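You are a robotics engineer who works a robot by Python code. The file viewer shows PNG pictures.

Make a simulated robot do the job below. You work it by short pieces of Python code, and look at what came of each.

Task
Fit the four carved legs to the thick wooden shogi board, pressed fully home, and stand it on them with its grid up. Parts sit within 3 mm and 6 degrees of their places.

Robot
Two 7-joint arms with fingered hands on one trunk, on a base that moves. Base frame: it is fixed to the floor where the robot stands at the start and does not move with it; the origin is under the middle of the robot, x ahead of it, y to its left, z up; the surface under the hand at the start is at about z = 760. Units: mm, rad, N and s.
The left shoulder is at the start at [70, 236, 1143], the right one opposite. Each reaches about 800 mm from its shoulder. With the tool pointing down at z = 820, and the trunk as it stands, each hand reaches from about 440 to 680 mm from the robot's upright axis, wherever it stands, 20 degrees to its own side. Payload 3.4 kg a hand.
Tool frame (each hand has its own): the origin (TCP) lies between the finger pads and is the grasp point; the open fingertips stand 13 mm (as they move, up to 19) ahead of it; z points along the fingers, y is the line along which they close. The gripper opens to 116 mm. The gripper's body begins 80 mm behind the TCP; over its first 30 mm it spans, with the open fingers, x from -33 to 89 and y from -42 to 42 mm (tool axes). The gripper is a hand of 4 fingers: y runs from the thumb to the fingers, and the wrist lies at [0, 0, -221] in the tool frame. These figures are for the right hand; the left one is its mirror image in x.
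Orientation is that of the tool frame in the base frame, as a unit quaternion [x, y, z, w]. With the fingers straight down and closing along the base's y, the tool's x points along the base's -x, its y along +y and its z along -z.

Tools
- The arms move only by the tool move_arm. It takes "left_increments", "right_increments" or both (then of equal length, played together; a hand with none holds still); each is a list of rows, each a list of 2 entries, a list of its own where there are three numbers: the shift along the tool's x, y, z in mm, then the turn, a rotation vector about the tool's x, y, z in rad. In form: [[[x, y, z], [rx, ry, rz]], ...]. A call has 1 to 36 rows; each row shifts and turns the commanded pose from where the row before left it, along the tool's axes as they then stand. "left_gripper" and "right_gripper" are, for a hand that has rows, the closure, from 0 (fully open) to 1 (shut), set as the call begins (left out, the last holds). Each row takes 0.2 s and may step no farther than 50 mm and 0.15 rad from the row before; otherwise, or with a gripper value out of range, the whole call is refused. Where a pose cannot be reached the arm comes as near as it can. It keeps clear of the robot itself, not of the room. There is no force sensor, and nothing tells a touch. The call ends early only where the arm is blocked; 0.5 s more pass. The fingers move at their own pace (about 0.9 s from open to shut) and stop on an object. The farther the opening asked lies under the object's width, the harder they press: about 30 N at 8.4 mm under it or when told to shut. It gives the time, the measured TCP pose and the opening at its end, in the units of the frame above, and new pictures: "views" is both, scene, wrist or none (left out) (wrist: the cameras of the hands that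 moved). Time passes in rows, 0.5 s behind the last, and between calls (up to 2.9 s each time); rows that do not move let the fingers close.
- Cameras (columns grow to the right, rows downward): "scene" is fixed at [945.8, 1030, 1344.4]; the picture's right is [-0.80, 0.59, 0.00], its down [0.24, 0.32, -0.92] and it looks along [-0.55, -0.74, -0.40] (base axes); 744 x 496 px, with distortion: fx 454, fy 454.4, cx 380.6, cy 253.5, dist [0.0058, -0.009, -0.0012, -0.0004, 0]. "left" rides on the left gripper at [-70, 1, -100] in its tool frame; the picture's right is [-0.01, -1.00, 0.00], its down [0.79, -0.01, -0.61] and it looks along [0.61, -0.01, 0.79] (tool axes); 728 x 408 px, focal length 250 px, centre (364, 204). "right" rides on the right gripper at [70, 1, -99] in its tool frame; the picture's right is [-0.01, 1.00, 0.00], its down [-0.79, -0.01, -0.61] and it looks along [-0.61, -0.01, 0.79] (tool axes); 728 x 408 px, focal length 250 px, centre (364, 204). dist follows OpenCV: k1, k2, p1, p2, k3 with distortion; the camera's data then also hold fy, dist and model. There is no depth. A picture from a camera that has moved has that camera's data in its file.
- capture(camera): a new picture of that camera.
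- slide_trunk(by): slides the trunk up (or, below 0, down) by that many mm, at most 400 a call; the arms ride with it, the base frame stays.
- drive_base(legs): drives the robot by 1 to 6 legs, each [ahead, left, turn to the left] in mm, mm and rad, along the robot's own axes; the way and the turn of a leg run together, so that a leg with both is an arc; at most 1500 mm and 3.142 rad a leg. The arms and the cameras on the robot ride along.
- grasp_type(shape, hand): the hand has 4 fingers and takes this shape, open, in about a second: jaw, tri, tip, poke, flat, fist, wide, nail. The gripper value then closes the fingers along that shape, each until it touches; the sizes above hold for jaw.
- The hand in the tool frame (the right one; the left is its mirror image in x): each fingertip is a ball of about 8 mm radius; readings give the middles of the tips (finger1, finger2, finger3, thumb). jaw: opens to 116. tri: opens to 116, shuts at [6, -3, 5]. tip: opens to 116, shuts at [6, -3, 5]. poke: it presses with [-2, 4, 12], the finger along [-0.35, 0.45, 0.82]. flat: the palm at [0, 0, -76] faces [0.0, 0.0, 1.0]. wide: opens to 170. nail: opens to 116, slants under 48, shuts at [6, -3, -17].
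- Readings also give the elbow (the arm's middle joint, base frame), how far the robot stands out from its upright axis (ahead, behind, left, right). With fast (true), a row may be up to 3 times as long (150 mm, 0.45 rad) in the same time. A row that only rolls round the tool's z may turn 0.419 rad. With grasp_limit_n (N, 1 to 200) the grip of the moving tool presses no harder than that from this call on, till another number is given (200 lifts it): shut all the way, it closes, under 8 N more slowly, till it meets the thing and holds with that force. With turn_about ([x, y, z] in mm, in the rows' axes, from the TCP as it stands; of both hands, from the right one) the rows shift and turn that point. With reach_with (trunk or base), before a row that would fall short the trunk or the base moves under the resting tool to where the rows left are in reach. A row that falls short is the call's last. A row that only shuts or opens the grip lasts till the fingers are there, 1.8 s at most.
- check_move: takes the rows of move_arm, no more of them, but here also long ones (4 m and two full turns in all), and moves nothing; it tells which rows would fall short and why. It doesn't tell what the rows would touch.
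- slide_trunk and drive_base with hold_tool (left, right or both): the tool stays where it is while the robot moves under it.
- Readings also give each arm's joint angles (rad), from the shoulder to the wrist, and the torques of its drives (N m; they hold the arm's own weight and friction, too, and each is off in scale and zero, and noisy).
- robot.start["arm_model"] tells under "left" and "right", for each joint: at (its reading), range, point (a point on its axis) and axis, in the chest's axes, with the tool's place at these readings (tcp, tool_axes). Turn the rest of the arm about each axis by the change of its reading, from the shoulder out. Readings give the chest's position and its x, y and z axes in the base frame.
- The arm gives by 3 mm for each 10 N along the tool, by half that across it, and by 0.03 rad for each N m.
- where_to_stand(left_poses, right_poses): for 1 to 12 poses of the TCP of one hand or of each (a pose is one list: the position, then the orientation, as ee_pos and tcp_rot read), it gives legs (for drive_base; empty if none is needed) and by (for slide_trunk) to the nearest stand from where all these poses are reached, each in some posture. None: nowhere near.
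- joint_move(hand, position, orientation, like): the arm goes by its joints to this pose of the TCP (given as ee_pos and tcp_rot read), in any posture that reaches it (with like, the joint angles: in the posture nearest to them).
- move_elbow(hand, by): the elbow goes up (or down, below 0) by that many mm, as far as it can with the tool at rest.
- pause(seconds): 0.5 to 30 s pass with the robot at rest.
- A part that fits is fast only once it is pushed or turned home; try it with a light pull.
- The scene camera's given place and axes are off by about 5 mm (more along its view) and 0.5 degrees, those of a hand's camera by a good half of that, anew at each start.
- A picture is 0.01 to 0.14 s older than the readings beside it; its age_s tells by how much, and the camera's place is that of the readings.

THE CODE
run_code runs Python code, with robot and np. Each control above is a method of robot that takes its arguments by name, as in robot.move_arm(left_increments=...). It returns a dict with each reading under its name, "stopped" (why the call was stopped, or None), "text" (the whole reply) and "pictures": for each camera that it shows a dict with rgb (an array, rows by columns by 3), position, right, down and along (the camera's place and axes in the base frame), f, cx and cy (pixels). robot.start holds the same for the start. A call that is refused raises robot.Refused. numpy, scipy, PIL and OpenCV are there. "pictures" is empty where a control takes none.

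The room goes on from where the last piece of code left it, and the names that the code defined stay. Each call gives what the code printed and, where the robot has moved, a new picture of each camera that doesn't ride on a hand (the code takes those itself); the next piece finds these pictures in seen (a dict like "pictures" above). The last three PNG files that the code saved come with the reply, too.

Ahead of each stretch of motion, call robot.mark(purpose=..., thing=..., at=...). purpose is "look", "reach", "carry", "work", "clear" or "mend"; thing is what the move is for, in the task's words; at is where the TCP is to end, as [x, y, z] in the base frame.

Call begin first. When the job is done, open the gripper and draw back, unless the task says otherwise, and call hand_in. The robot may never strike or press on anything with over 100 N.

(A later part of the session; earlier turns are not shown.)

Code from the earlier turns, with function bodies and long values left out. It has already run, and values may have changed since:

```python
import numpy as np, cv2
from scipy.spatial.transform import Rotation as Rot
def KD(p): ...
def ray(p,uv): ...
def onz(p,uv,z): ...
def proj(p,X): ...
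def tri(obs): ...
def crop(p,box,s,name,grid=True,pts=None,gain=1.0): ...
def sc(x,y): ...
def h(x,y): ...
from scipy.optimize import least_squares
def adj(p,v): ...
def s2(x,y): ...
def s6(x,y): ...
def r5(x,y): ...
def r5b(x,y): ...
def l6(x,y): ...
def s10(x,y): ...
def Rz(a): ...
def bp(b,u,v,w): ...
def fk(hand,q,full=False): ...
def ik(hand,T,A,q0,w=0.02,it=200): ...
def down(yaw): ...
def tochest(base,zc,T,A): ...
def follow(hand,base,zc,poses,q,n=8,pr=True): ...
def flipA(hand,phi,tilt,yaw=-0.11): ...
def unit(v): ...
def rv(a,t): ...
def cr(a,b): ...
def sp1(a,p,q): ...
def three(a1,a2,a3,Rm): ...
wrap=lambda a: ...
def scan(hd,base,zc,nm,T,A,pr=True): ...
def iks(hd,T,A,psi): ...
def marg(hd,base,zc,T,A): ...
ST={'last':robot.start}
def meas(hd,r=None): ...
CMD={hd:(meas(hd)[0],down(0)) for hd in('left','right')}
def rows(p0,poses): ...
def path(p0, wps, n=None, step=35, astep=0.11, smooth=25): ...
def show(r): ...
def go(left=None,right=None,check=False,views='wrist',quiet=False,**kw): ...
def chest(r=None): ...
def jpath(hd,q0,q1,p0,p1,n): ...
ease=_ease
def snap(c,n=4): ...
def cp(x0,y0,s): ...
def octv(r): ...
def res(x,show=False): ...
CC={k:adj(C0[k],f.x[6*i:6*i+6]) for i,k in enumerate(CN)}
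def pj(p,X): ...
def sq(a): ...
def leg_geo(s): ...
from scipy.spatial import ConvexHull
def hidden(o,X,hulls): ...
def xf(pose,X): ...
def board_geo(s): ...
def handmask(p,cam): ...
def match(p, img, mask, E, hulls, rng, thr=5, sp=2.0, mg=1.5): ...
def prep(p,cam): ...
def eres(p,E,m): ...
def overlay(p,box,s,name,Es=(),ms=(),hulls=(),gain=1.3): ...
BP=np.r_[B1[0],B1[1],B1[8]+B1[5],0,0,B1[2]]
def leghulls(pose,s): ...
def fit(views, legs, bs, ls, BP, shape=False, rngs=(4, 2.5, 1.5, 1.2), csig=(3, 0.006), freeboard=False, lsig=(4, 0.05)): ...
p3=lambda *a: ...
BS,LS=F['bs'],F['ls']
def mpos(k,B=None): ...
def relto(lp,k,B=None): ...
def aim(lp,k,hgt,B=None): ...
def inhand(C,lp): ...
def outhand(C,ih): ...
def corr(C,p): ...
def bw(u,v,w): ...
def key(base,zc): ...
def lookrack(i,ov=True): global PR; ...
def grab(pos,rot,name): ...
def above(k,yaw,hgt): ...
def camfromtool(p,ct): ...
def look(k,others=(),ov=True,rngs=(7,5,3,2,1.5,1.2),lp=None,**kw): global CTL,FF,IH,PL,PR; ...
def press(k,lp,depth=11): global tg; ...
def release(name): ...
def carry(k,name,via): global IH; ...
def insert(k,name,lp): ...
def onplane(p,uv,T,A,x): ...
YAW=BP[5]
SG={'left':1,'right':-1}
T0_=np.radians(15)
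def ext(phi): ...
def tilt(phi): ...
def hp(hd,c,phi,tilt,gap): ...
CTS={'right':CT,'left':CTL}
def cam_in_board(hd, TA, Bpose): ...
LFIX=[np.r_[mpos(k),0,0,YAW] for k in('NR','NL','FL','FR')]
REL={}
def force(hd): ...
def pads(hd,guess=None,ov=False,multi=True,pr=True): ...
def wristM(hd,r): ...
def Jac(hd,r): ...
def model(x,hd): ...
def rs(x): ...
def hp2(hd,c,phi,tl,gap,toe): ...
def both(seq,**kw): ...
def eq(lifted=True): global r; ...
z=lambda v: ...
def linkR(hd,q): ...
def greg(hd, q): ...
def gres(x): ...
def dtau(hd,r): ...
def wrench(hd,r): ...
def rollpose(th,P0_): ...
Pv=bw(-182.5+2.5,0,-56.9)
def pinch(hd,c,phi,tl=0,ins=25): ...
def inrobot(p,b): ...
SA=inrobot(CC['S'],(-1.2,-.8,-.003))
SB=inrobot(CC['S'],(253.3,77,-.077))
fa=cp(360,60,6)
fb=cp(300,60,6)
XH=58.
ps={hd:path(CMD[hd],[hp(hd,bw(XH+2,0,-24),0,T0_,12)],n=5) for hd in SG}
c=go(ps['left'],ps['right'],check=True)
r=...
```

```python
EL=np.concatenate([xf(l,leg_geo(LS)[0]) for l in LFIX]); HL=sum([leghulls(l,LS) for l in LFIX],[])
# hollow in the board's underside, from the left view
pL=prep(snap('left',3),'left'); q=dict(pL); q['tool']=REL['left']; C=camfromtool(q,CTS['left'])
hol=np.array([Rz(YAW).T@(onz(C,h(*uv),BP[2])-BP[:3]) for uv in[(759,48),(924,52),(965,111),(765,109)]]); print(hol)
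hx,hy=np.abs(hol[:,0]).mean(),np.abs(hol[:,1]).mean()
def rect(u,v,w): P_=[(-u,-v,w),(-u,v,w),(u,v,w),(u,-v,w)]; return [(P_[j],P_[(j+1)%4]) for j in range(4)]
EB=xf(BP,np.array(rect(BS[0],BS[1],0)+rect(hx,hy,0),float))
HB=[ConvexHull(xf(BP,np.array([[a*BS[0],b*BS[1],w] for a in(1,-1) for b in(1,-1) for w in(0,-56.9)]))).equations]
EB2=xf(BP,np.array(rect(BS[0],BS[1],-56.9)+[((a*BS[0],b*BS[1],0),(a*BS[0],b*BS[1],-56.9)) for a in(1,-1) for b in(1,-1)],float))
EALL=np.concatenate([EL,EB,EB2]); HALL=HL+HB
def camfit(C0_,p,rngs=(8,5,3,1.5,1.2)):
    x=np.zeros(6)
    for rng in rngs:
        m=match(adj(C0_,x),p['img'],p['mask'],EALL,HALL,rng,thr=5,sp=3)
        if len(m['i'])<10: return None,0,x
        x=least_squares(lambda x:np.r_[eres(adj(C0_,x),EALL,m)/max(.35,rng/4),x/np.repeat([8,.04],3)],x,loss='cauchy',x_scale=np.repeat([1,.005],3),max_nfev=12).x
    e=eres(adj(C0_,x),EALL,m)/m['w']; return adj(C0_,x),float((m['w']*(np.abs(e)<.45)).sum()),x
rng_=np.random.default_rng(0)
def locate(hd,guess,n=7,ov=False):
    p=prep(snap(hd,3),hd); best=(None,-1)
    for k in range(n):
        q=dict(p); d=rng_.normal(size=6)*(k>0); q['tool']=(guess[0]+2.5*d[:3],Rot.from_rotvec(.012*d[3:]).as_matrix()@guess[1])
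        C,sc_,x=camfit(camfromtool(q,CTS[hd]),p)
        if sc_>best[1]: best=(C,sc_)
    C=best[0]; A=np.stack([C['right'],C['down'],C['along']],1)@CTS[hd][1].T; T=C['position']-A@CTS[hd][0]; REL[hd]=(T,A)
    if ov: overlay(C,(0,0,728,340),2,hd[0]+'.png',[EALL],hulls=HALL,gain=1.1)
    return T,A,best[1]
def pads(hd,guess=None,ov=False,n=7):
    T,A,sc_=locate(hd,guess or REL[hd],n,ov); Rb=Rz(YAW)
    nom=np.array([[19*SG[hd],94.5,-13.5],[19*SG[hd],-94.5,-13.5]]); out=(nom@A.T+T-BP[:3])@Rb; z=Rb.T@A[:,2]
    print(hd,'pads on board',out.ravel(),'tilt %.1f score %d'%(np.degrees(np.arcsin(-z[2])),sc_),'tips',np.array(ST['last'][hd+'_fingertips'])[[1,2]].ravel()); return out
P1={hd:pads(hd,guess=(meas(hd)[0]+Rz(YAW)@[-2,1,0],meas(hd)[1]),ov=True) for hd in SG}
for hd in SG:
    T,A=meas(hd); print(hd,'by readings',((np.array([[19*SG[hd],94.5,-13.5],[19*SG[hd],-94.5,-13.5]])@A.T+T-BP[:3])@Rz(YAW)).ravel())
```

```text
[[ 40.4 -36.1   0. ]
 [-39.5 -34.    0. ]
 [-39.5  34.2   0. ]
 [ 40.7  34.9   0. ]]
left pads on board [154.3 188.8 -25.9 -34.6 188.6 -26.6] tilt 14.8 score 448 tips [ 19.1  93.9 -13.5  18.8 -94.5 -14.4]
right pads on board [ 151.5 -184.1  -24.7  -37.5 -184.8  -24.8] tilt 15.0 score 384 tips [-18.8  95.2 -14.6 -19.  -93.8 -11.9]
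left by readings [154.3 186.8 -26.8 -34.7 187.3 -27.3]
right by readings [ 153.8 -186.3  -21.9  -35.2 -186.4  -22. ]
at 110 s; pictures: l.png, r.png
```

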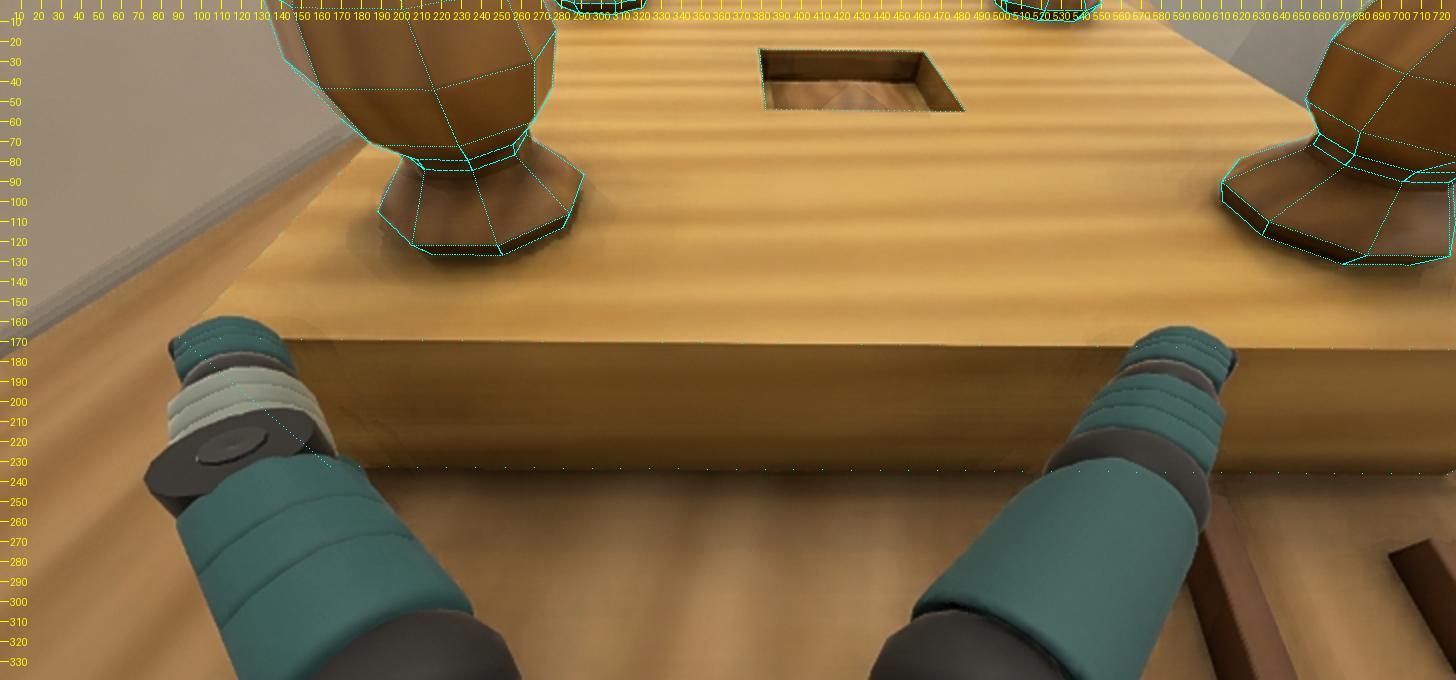

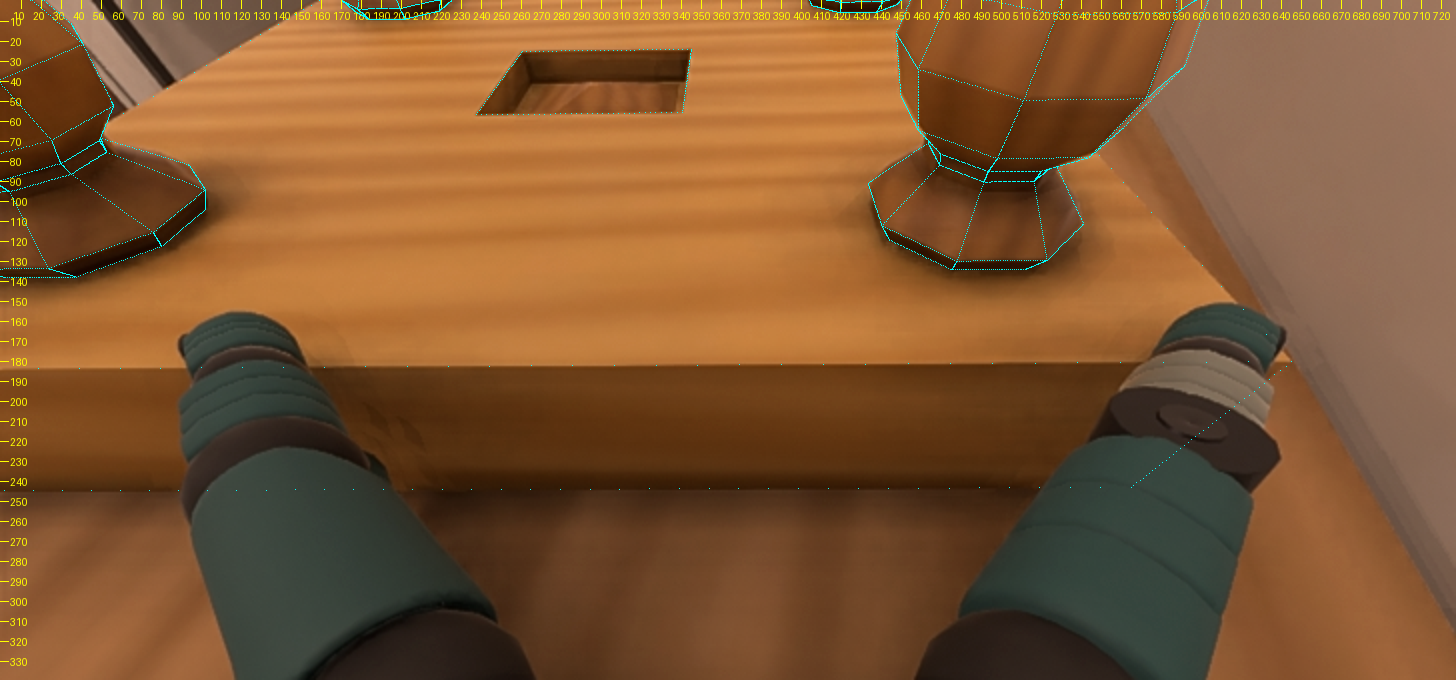

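```python
DC={'left':Rz(YAW)@np.array([-.7,-3.6,1.2]),'right':Rz(YAW)@np.array([.7,-3.6,-.3])}
Pv=bw(-181,0,-56.9); UH=241.; GAP=-22.5; Wt=36.
def tl_(th): return np.radians(15-35*(1-np.cos(2*th))/2)
def rollc(th,load=1.):
    hh=31.9-8*(T0_-tl_(th)); xH=UH*np.cos(th)-hh*np.sin(th); zH=UH*np.sin(th)+hh*np.cos(th); xG=182.5*np.cos(th)-32.5*np.sin(th)
    N=Wt*np.interp(np.degrees(th),[0,20,45,60,75,90],[.243,.27,.38,.55,.8,.9]); f=(N*xH-Wt*(xH-xG))/zH
    F=np.array([-f,0,Wt-N])/2
    return Pv+Rz(YAW)@(np.array([xH,0,zH])+0.36*F*load),F,f/N
def hp3(hd,th,gap,load=1.,toe=.018):
    s=SG[hd]; Rb=Rz(YAW)@Rot.from_rotvec([0,-th,0]).as_matrix()
    A=Rb@Rz(-s*toe)@flipA(hd,0,-tl_(th),0.); Pc=rollc(th,load)[0]+DC[hd]+Rz(YAW)@np.array([0,s*(BS[1]+8+gap),0])
    return Pc-A@np.array([19.*s,0,-13.5]),A
for d in range(0,91,10): print(d,*rollc(np.radians(d)))
def roll(seq,**kw):
    ps={hd:[hp3(hd,*e) for e in seq] for hd in SG}
    return go(ps['left'],ps['right'],views='none',quiet=True,**kw)
c=roll([(th,GAP) for th in np.radians(np.arange(0,91,3))],check=True)
def report(th,ov=False):
    r=ST['last']; w={hd:wrench(hd,r) for hd in SG}
    for hd in SG: p3(hd,'F',np.round(w[hd],1),'gives',np.round(Rz(YAW).T@(meas(hd)[0]-CMD[hd][0]),1),'q',np.round(r[hd+'_joint angles'],2))
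    print('squeeze %.1f'%((w['right'][1]-w['left'][1])/2),'deflection %.1f'%((Rz(YAW).T@((meas('left')[0]-CMD['left'][0])-(meas('right')[0]-CMD['right'][0])))[1]/2),'planned F',rollc(th)[1],'chest',r['chest position'])
    for hd in SG:
        s=SG[hd]; A=Rz(YAW)@flipA(hd,0,-tl_(th)-.025,0.); Pc=bw(58.5,s*(169.2 if s>0 else 172.2),-25-8*(T0_-tl_(th)))
        pads(hd,guess=(Pc-A@np.array([19.*s,0,-13.5]),A),ov=ov,n=5)
if 'every row is in reach' in c['text']:
    robot.mark(purpose='reach',thing='shogi board',at=[float(v) for v in hp3('right',0,0,0)[0]])
    r=roll([(0,g,0,.018*np.clip(-g/22,0,1)) for g in(6,1,-4,-9,-14,-18,-21,GAP)])
    report(0)
```

```text
0 [706.7  -6.1 796.6] [-0.   0.  13.6] 0.008127249506559957
10 [697.5  -5.1 837.7] [-0.4  0.  13.4] 0.09181753066936428
20 [681.5  -3.4 876.3] [-0.5  0.  13.1] 0.09535294211309069
30 [659.   -0.9 911.3] [-1.1  0.  12.3] 0.19804861563428858
40 [631.1   2.2 941.7] [-1.3  0.  11.6] 0.19982542682281942
50 [598.5   5.8 966.7] [-1.6  0.  10.1] 0.1991084388169362
60 [562.1   9.8 985.5] [-1.6  0.   8.1] 0.16223247473364022
70 [522.9  14.1 997.5] [-1.2  0.   5.1] 0.09386334129332563
80 [ 482.3   18.5 1002.9] [0.2 0.  3. ] -0.014041566858110944
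90 [ 441.1   23.1 1001.4] [2.2 0.  1.8] -0.13738447298551593
every row is in reach
left fingertips at the last pose, as now bent (base frame): [[422.0, 188.0, 1097.0], [456.0, 171.0, 1096.0], [457.0, 174.0, 907.0], [423.0, 191.0, 907.0]]
right fingertips at the last pose, as now bent (base frame): [[387.0, -139.0, 1096.0], [424.0, -131.0, 1097.0], [423.0, -132.0, 909.0], [387.0, -142.0, 908.0]]
left F [-11.7 -30.3   8.3   0.7  -1.2   3.8] gives [-0.7 16.7 -1.8] q [ 1.09  0.61 -1.68  0.75 -0.16  1.3   2.63]
right F [-6.8 34.9  0.6  0.1 -0.1 -0.3] gives [  2.5 -14.3  -0. ] q [ 0.99  0.61 -1.41  0.71 -0.39  1.34  2.7 ]
squeeze 32.6 deflection 15.5 planned F [-0.   0.  13.6] chest [169.7, 56.4, 1141.7]
left pads on board [151.7 167.5 -25.6 -37.3 168.9 -25.4] tilt 16.4 score 465 tips [ 19.1  97.1 -16.6  18.6 -95.3 -15.7]
right pads on board [ 154.4 -171.1  -26.   -34.6 -169.1  -27.3] tilt 16.3 score 365 tips [-19.6  96.1 -15.5 -19.8 -98.6 -17.1]
at 112 s; pictures: scene
```

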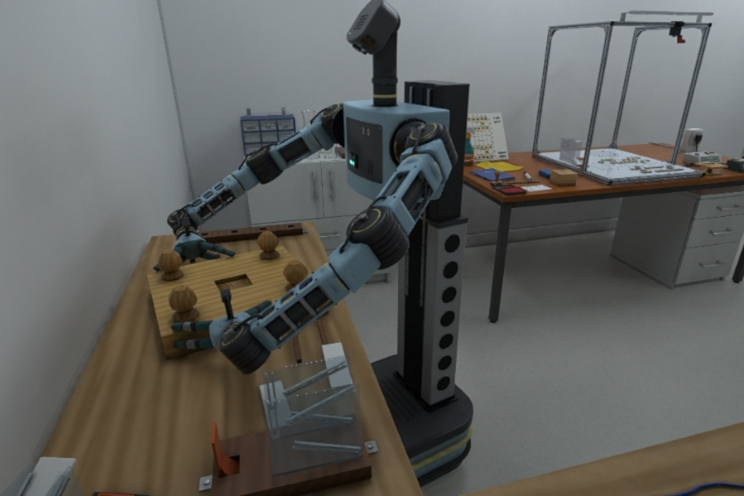

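```python
GAP=-23.5
robot.mark(purpose='work',thing='shogi board',at=[float(v) for v in hp3('right',np.pi/2,0)[0]])
r=roll([(0,GAP,.5)]+[(np.radians(d),GAP) for d in(0.2,1,2.5,4.5,6.5,8,9)])
report(np.radians(9),ov=True)
```

```text
left F [ -9.2 -32.7  15.8  -0.9  -1.    2.2] gives [ 0.3 19.3 -7.7] q [ 1.13  0.82 -1.64  1.1  -0.19  1.13  2.56]
right F [-2.8 40.  11.   0.4 -0.3  0. ] gives [  1.9 -18.3  -4.6] q [ 0.98  0.81 -1.37  1.06 -0.39  1.19  2.65]
squeeze 36.4 deflection 18.8 planned F [-0.4  0.  13.4] chest [173.3, 55.3, 1142.3]
left pads on board [152.7 169.1 -23.8 -36.3 169.4 -23.4] tilt 16.0 score 491 tips [ 19.2  95.5 -14.3  19.  -95.3 -14.2]
right pads on board [ 154.  -171.7  -24.5  -35.  -171.6  -24.5] tilt 15.6 score 441 tips [-19.1  94.5 -14.5 -19.1 -95.3 -13.9]
at 114 s; pictures: scene, l.png, r.png
```

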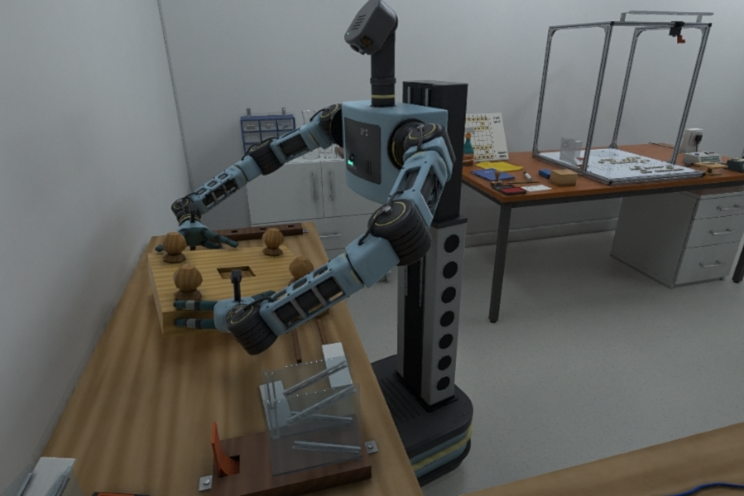

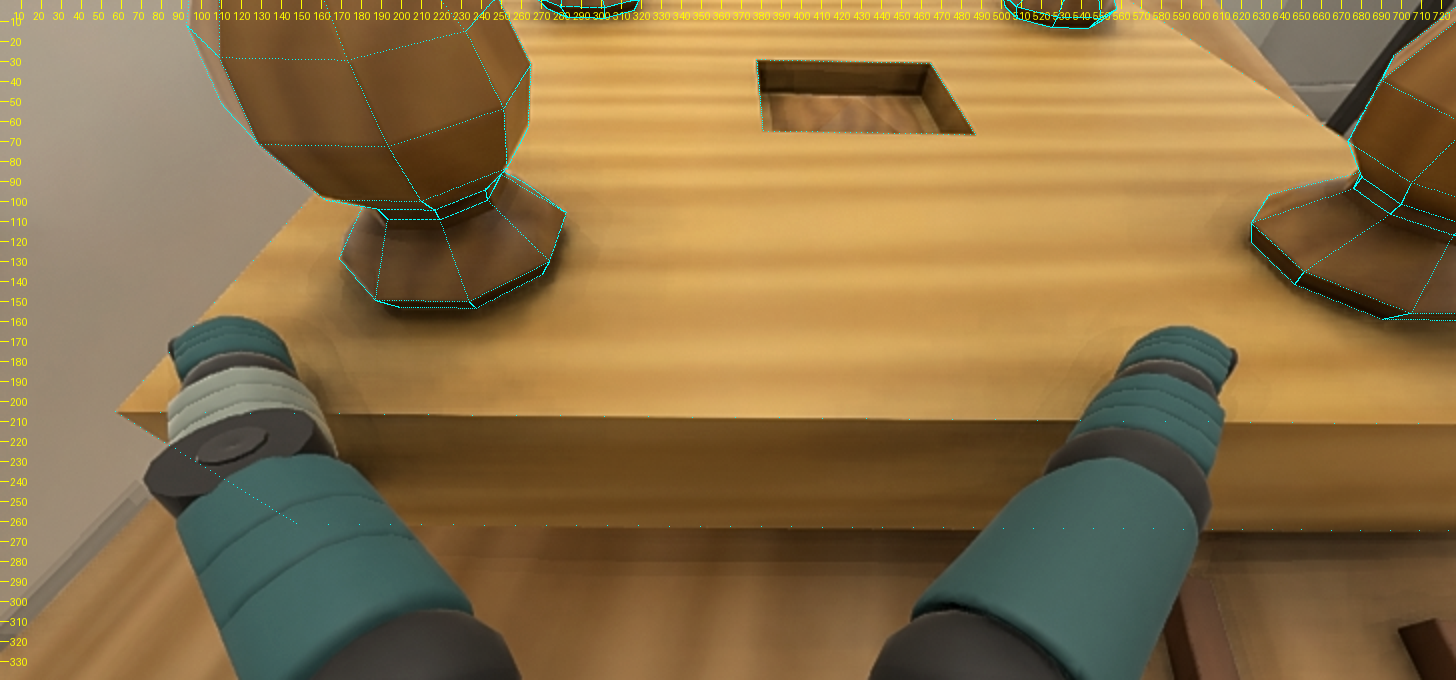

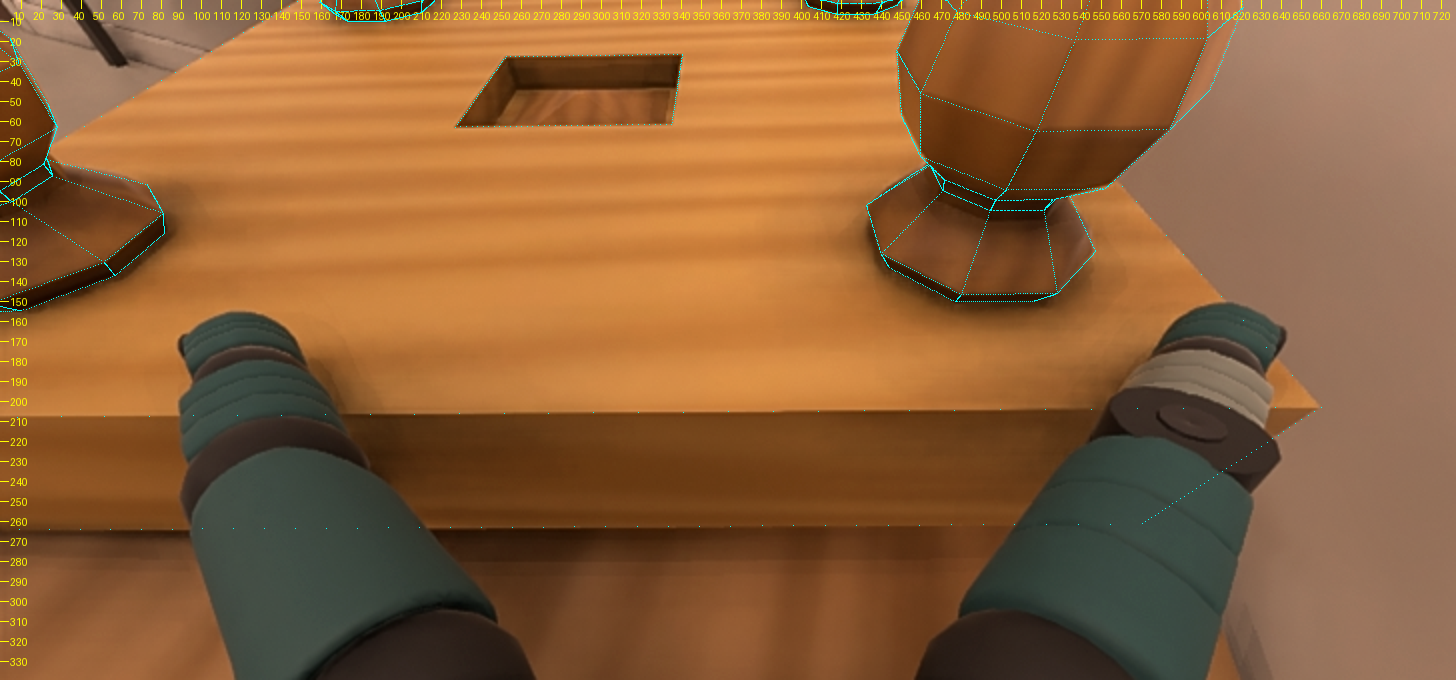

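```python
def arc(a,b,n): return [(np.radians(a+(b-a)*s),GAP) for s in ease(n,.2)]
r=roll(arc(9,40,17))
report(np.radians(40),ov=True)
```

```text
left F [ -5.7 -34.9  10.4  -0.7  -0.5   0.3] gives [ 3.1 19.2 -7. ] q [ 1.01  1.18 -1.44  1.62 -0.09  1.08  2.07]
right F [-4.8 41.8  5.8  0.2 -0.5  0.5] gives [  3.4 -17.4  -2.4] q [ 0.79  1.15 -1.14  1.6  -0.21  1.13  2.15]
squeeze 38.4 deflection 18.3 planned F [-1.3  0.  11.6] chest [172.9, 54.9, 1142.6]
left pads on board [153.2 169.3 -23.4 -35.8 170.1 -23.3] tilt 3.0 score 673 tips [ 19.2  95.5 -14.3  19.2 -93.6 -13.5]
right pads on board [ 154.2 -172.1  -24.6  -34.8 -172.   -25.3] tilt 2.7 score 502 tips [-19.1  94.5 -14.5 -19.1 -95.3 -13.9]
at 118 s; pictures: scene, l.png, r.png
```

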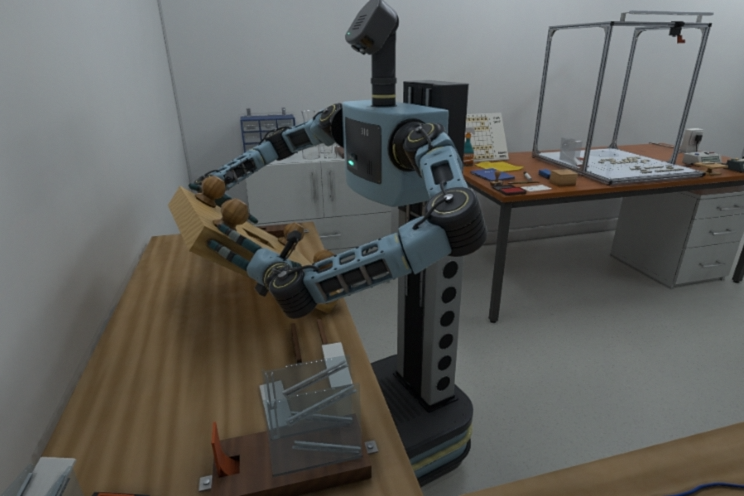

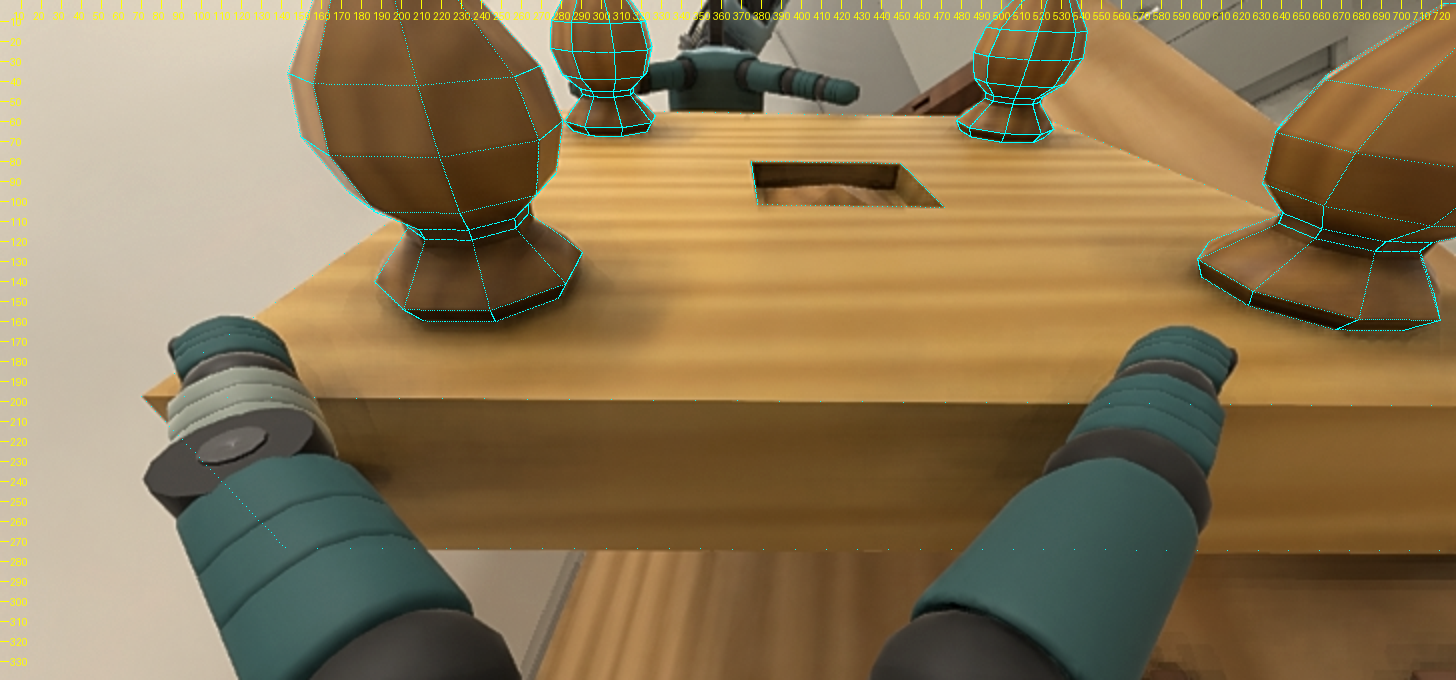

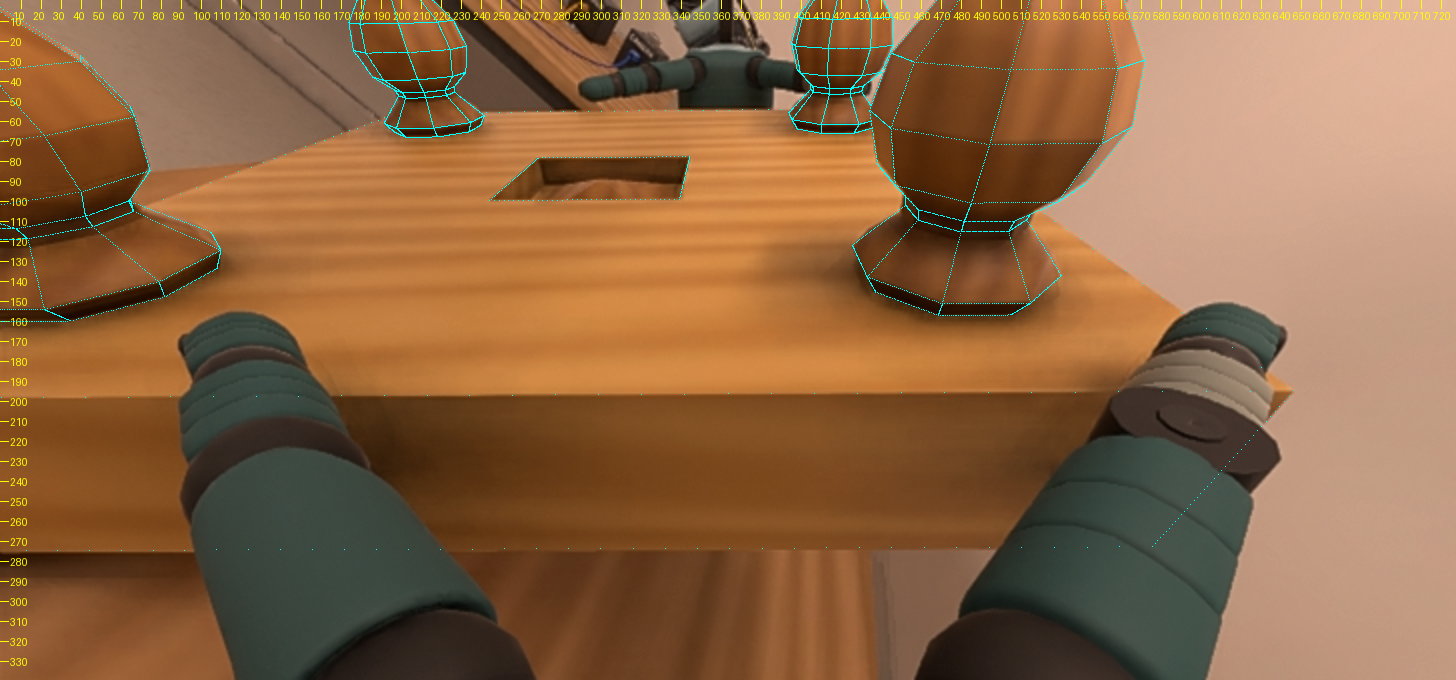

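```python
def boardpose(hd):
    # present board pose (R,t of the leg face centre) from a hand's reading and its camera fit
    T,A=meas(hd); Tr,Ar=REL[hd]; M=A@Ar.T
    return M@Rz(YAW),T+M@(BP[:3]-Tr)
edge=lambda X:(X[0]-201.5)*0.933-(X[1]+418.5)*0.361
for hd in SG:
    Rb,t=boardpose(hd); e=Rot.from_matrix(Rb).as_euler('ZYX'); p3(hd,'yaw,theta,roll',e*[1,-57.3,1])
    for s in(1,-1): X=t+Rb@[-182.5,s*167,-56.9]; print('   pivot corner',X,'planned',bw(-181,s*167,-56.9),'inside table edge',round(edge(X),1))
Sn=snap('scene',6); crop(Sn,(150,150,420,380),5,'s.png',gain=1.6,pts=proj(CC['S'],[bw(-181,167,-56.9),bw(-181-57,167,-56.9)]))
```

```text
left yaw,theta,roll [-0.112 39.012 -0.002]
   pivot corner [485.7 184.6 758.2] planned [485.4 186.2 759.7] inside table edge 47.4
   pivot corner [ 447.8 -147.2  758.8] planned [ 448.9 -145.8  759.7] inside table edge 131.8
right yaw,theta,roll [-0.112 38.835  0.003]
   pivot corner [485.4 185.5 763. ] planned [485.4 186.2 759.7] inside table edge 46.8
   pivot corner [ 448.5 -146.5  762.3] planned [ 448.9 -145.8  759.7] inside table edge 132.2
at 118 s; pictures: s.png
```

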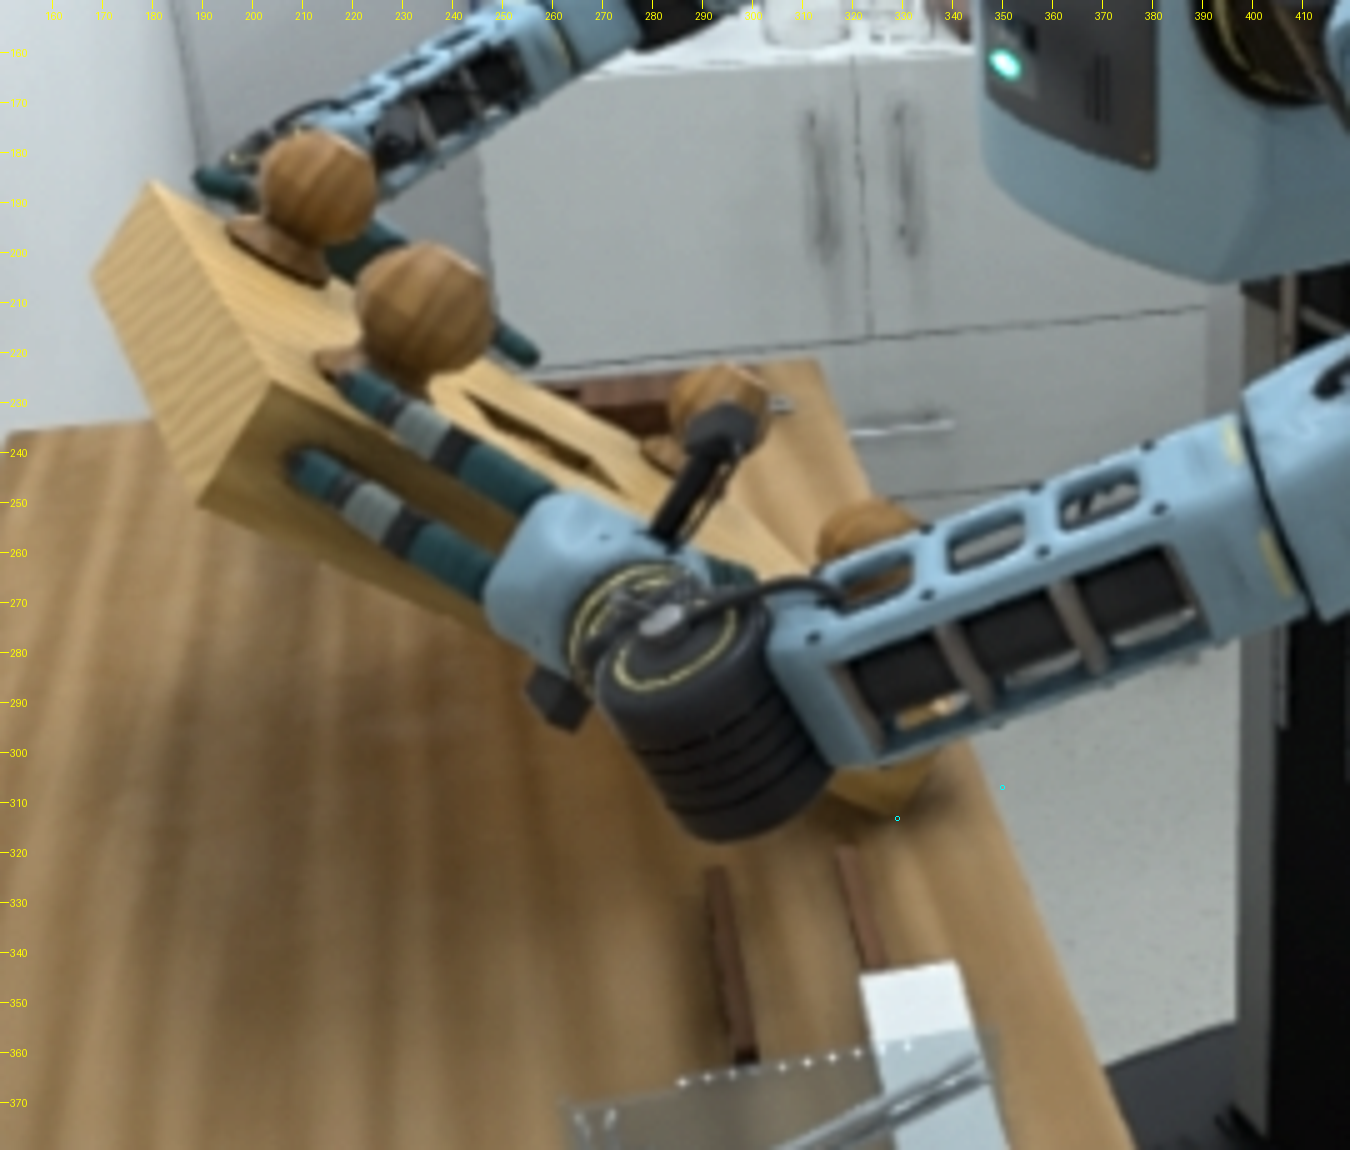

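```python
def arc2(a,b,n):
    out={hd:[] for hd in SG}
    for s in ease(n,.22):
        th=np.radians(a+(b-a)*s); k=min(1,s*4)*1.3
        for hd in SG:
            T,A=hp3(hd,th,GAP); out[hd].append((T+Rz(YAW)@np.array([np.cos(th),0,np.sin(th)])*k,A))
    return out
ps=arc2(40,90,25)
r=go(ps['left'],ps['right'],views='none',quiet=True)
report(np.radians(90),ov=True)
for hd in SG:
    Rb,t=boardpose(hd); p3(hd,'u axis',Rz(YAW).T@Rb[:,0],'v axis',Rz(YAW).T@Rb[:,1])
    for s in(1,-1): X=t+Rb@[-182.5,s*167,-56.9]; print('   pivot corner',X,'inside table edge',round(edge(X),1),'leg side corner',t+Rb@[-182.5,s*167,0])
```

```text
STOPPED t: 120.2
left_ee_pos: [595.7, 167.8, 978.6]
left_tcp_rot: [0.671, 0.18, -0.292, 0.657]
left_width: 166.7
left_shape: wide
left_fingertips: [[-18.7, 95.2, -14.0], [18.8, 85.5, -6.0], [18.7, -89.8, -9.9], [-19.3, -94.6, -13.7]]
left_joint angles: [0.948, 1.276, -1.37, 1.747, -0.049, 1.161, 1.84]
left_joint torques: [7.56, 0.79, 5.64, 4.26, 2.54, 0.85, 0.15]
left_elbow: [379.7, 527.4, 1083.7]
right_ee_pos: [561.0, -156.1, 981.7]
right_tcp_rot: [0.248, 0.646, 0.687, -0.221]
right_width: 166.0
right_shape: wide
right_fingertips: [[19.1, 93.5, -12.7], [-19.1, 84.8, -6.8], [-18.9, -88.7, -10.7], [19.1, -94.0, -13.3]]
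right_joint angles: [0.707, 1.248, -1.072, 1.714, -0.143, 1.213, 1.922]
right_joint torques: [8.14, 1.89, 5.51, 5.19, 2.08, 0.43, 0.01]
right_elbow: [262.7, -445.5, 1067.1]
left joints allow a turn about the tool's z of: [5.585, -1.222]
right joints allow a turn about the tool's z of: [1.222, -5.585]
trunk travel left (down, up): [-649.0, 291.0]
robot x, y, heading: [163.0, 57.6, -0.113]
stands out: [496.0, 263.0, 553.0, 554.0]
chest position: [169.9, 55.7, 1143.7]
chest axes: [[0.9937, -0.1116, -0.0037], [0.1116, 0.9938, 0.0001], [0.0037, -0.0005, 1.0]]
stopped in row 9 (left hand): the arm was blocked; the commanded pose is now the measured one
left F [-3.3 -7.9  1.9 -1.5  0.3  0.9] gives [161.   19.  -25.2] q [ 0.95  1.28 -1.37  1.75 -0.05  1.16  1.84]
right F [-3.9  8.9  1.6  1.1  0.1 -1. ] gives [160.5 -16.  -20.6] q [ 0.71  1.25 -1.07  1.71 -0.14  1.21  1.92]
squeeze 8.4 deflection 17.5 planned F [2.2 0.  1.8] chest [169.9, 55.7, 1143.7]
left pads on board [151.  168.4 -37.3 -38.  168.5 -38.4] tilt -18.1 score 71 tips [ 18.8  85.5  -6.   18.7 -89.8  -9.9]
right pads on board [ 158.4 -166.8  -27.6  -30.4 -174.   -28.2] tilt -18.1 score 69 tips [-19.1  84.8  -6.8 -18.9 -88.7 -10.7]
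left u axis [ 0.634 -0.001  0.773] v axis [-0.197  0.967  0.162]
   pivot corner [476.6 197.  769.4] inside table edge 34.5 leg side corner [432.7 187.3 804.3]
   pivot corner [ 506.6 -131.2  715.2] inside table edge 180.9 leg side corner [ 462.7 -140.9  750.1]
right u axis [ 0.623 -0.036  0.782] v axis [ 0.214  0.969 -0.126]
   pivot corner [551.9 163.3 716.4] inside table edge 116.9 leg side corner [510.8 181.8 751.2]
   pivot corner [ 445.5 -150.5  758.4] inside table edge 130.9 leg side corner [ 404.4 -132.   793.2]
at 121 s; pictures: scene, l.png, r.png
```

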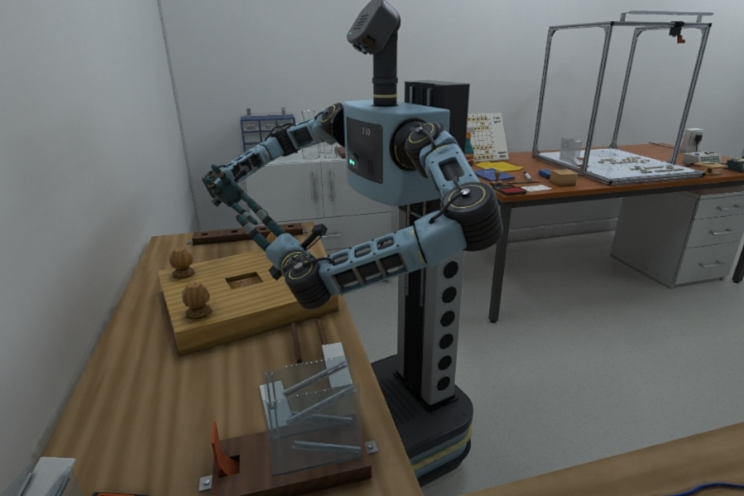

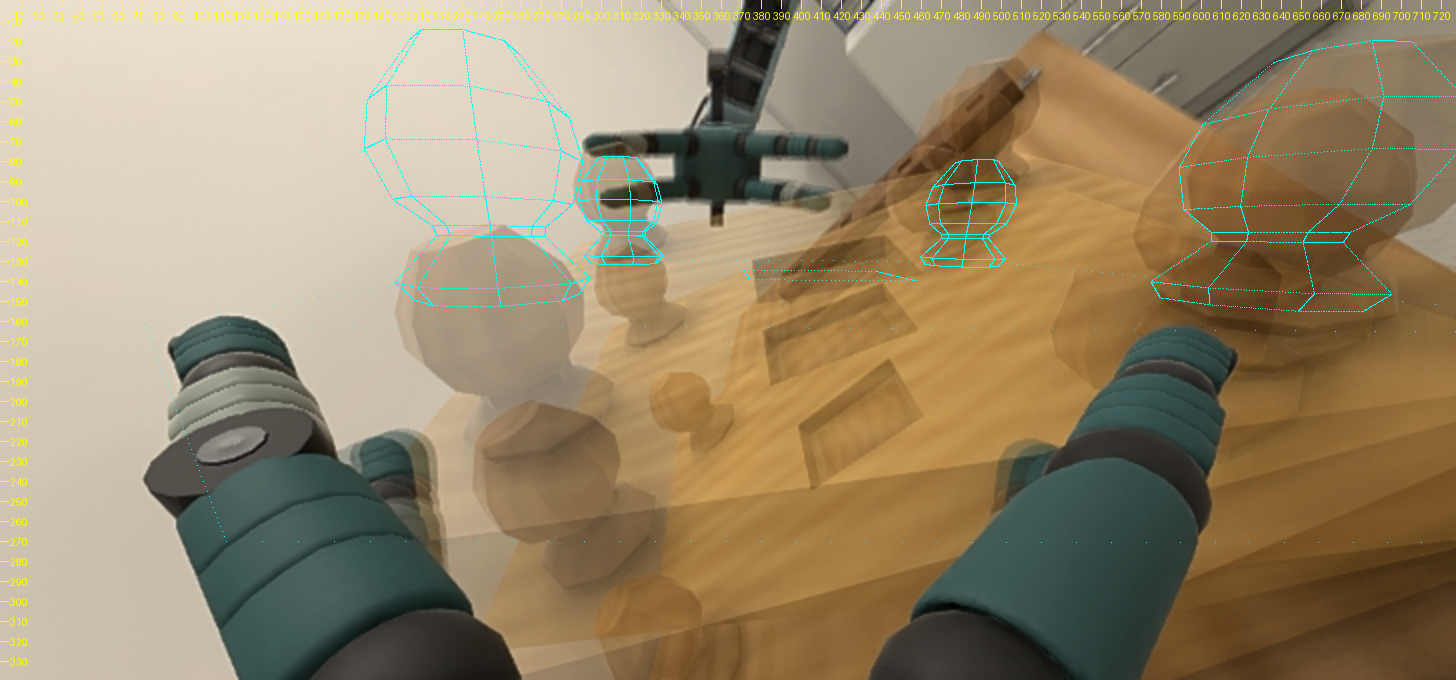

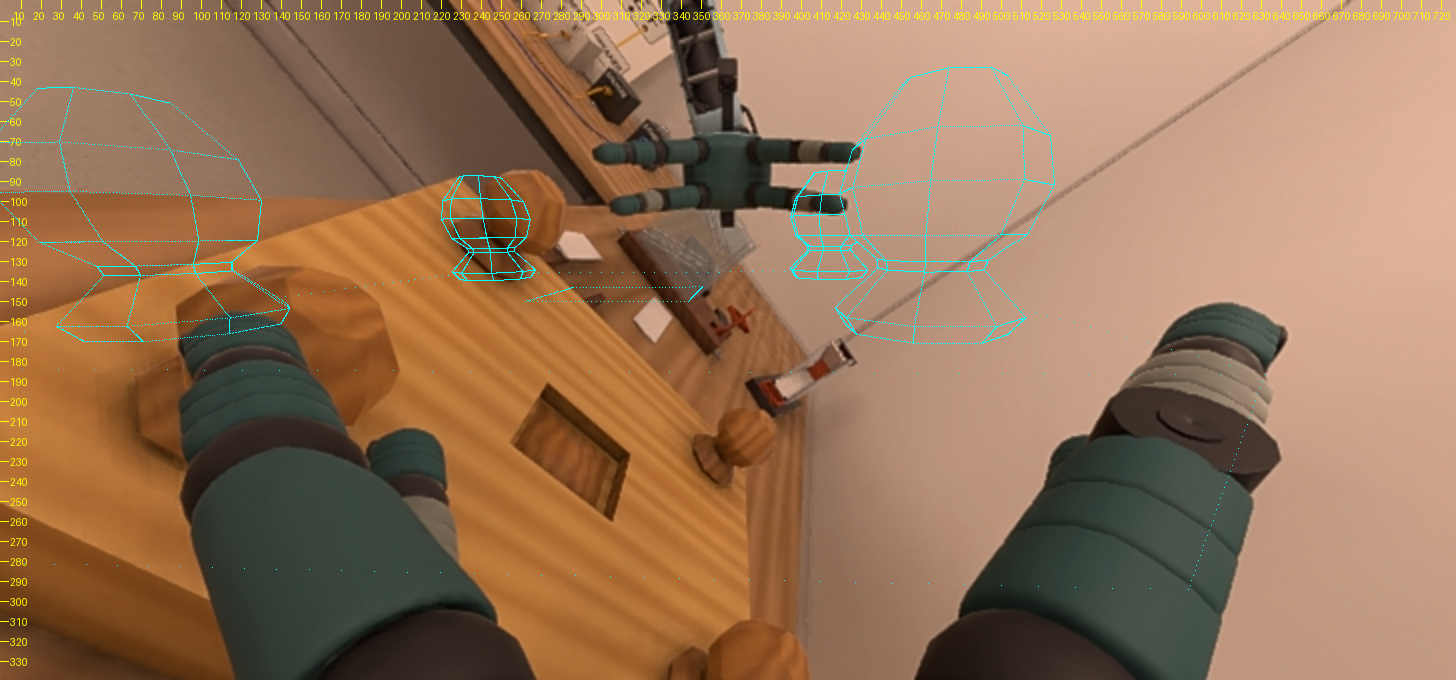

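```python
r=robot.pause(seconds=0.5); ST['last']=r
for hd in SG: CMD[hd]=meas(hd)
show(r)
Sn=snap('scene',8); PR=snap('right'); PL=snap('left')
crop(Sn,(130,200,400,440),5,'s.png',gain=1.6)
crop(PR,(0,0,728,408),2,'r.png',grid=False);crop(PL,(0,0,728,408),2,'l.png',grid=False)
```

```text
t 121.1 stopped None base [162.9, 57.6, -0.113] chest [168.7, 56.1, 1143.0]
left [593.1 163.3 979.5] err [0. 0. 0.] rot err mrad [0. 0. 0.] w 169.0 
   q [0.946, 1.262, -1.37, 1.744, -0.045, 1.162, 1.836] elb [383.7, 524.2, 1084.5] 
   tq [7.95, 3.3, 5.47, 0.94, 0.79, 0.3, -0.03] 
   tips [[-18.7, 95.2, -14.0], [19.2, 92.1, -11.1], [19.3, -94.5, -12.7], [-19.3, -94.6, -13.7]]
right [ 560.8 -151.8  983.1] err [0. 0. 0.] rot err mrad [0. 0. 0.] w 170.1 
   q [0.707, 1.236, -1.072, 1.716, -0.143, 1.211, 1.916] elb [267.1, -444.2, 1064.5] 
   tq [8.52, 5.34, 5.51, 1.7, 0.79, 0.28, 0.02] 
   tips [[19.1, 93.5, -12.7], [-19.0, 95.2, -14.4], [-19.5, -94.6, -13.7], [19.1, -94.0, -13.3]]
at 121 s; pictures: scene, s.png, r.png, l.png
```

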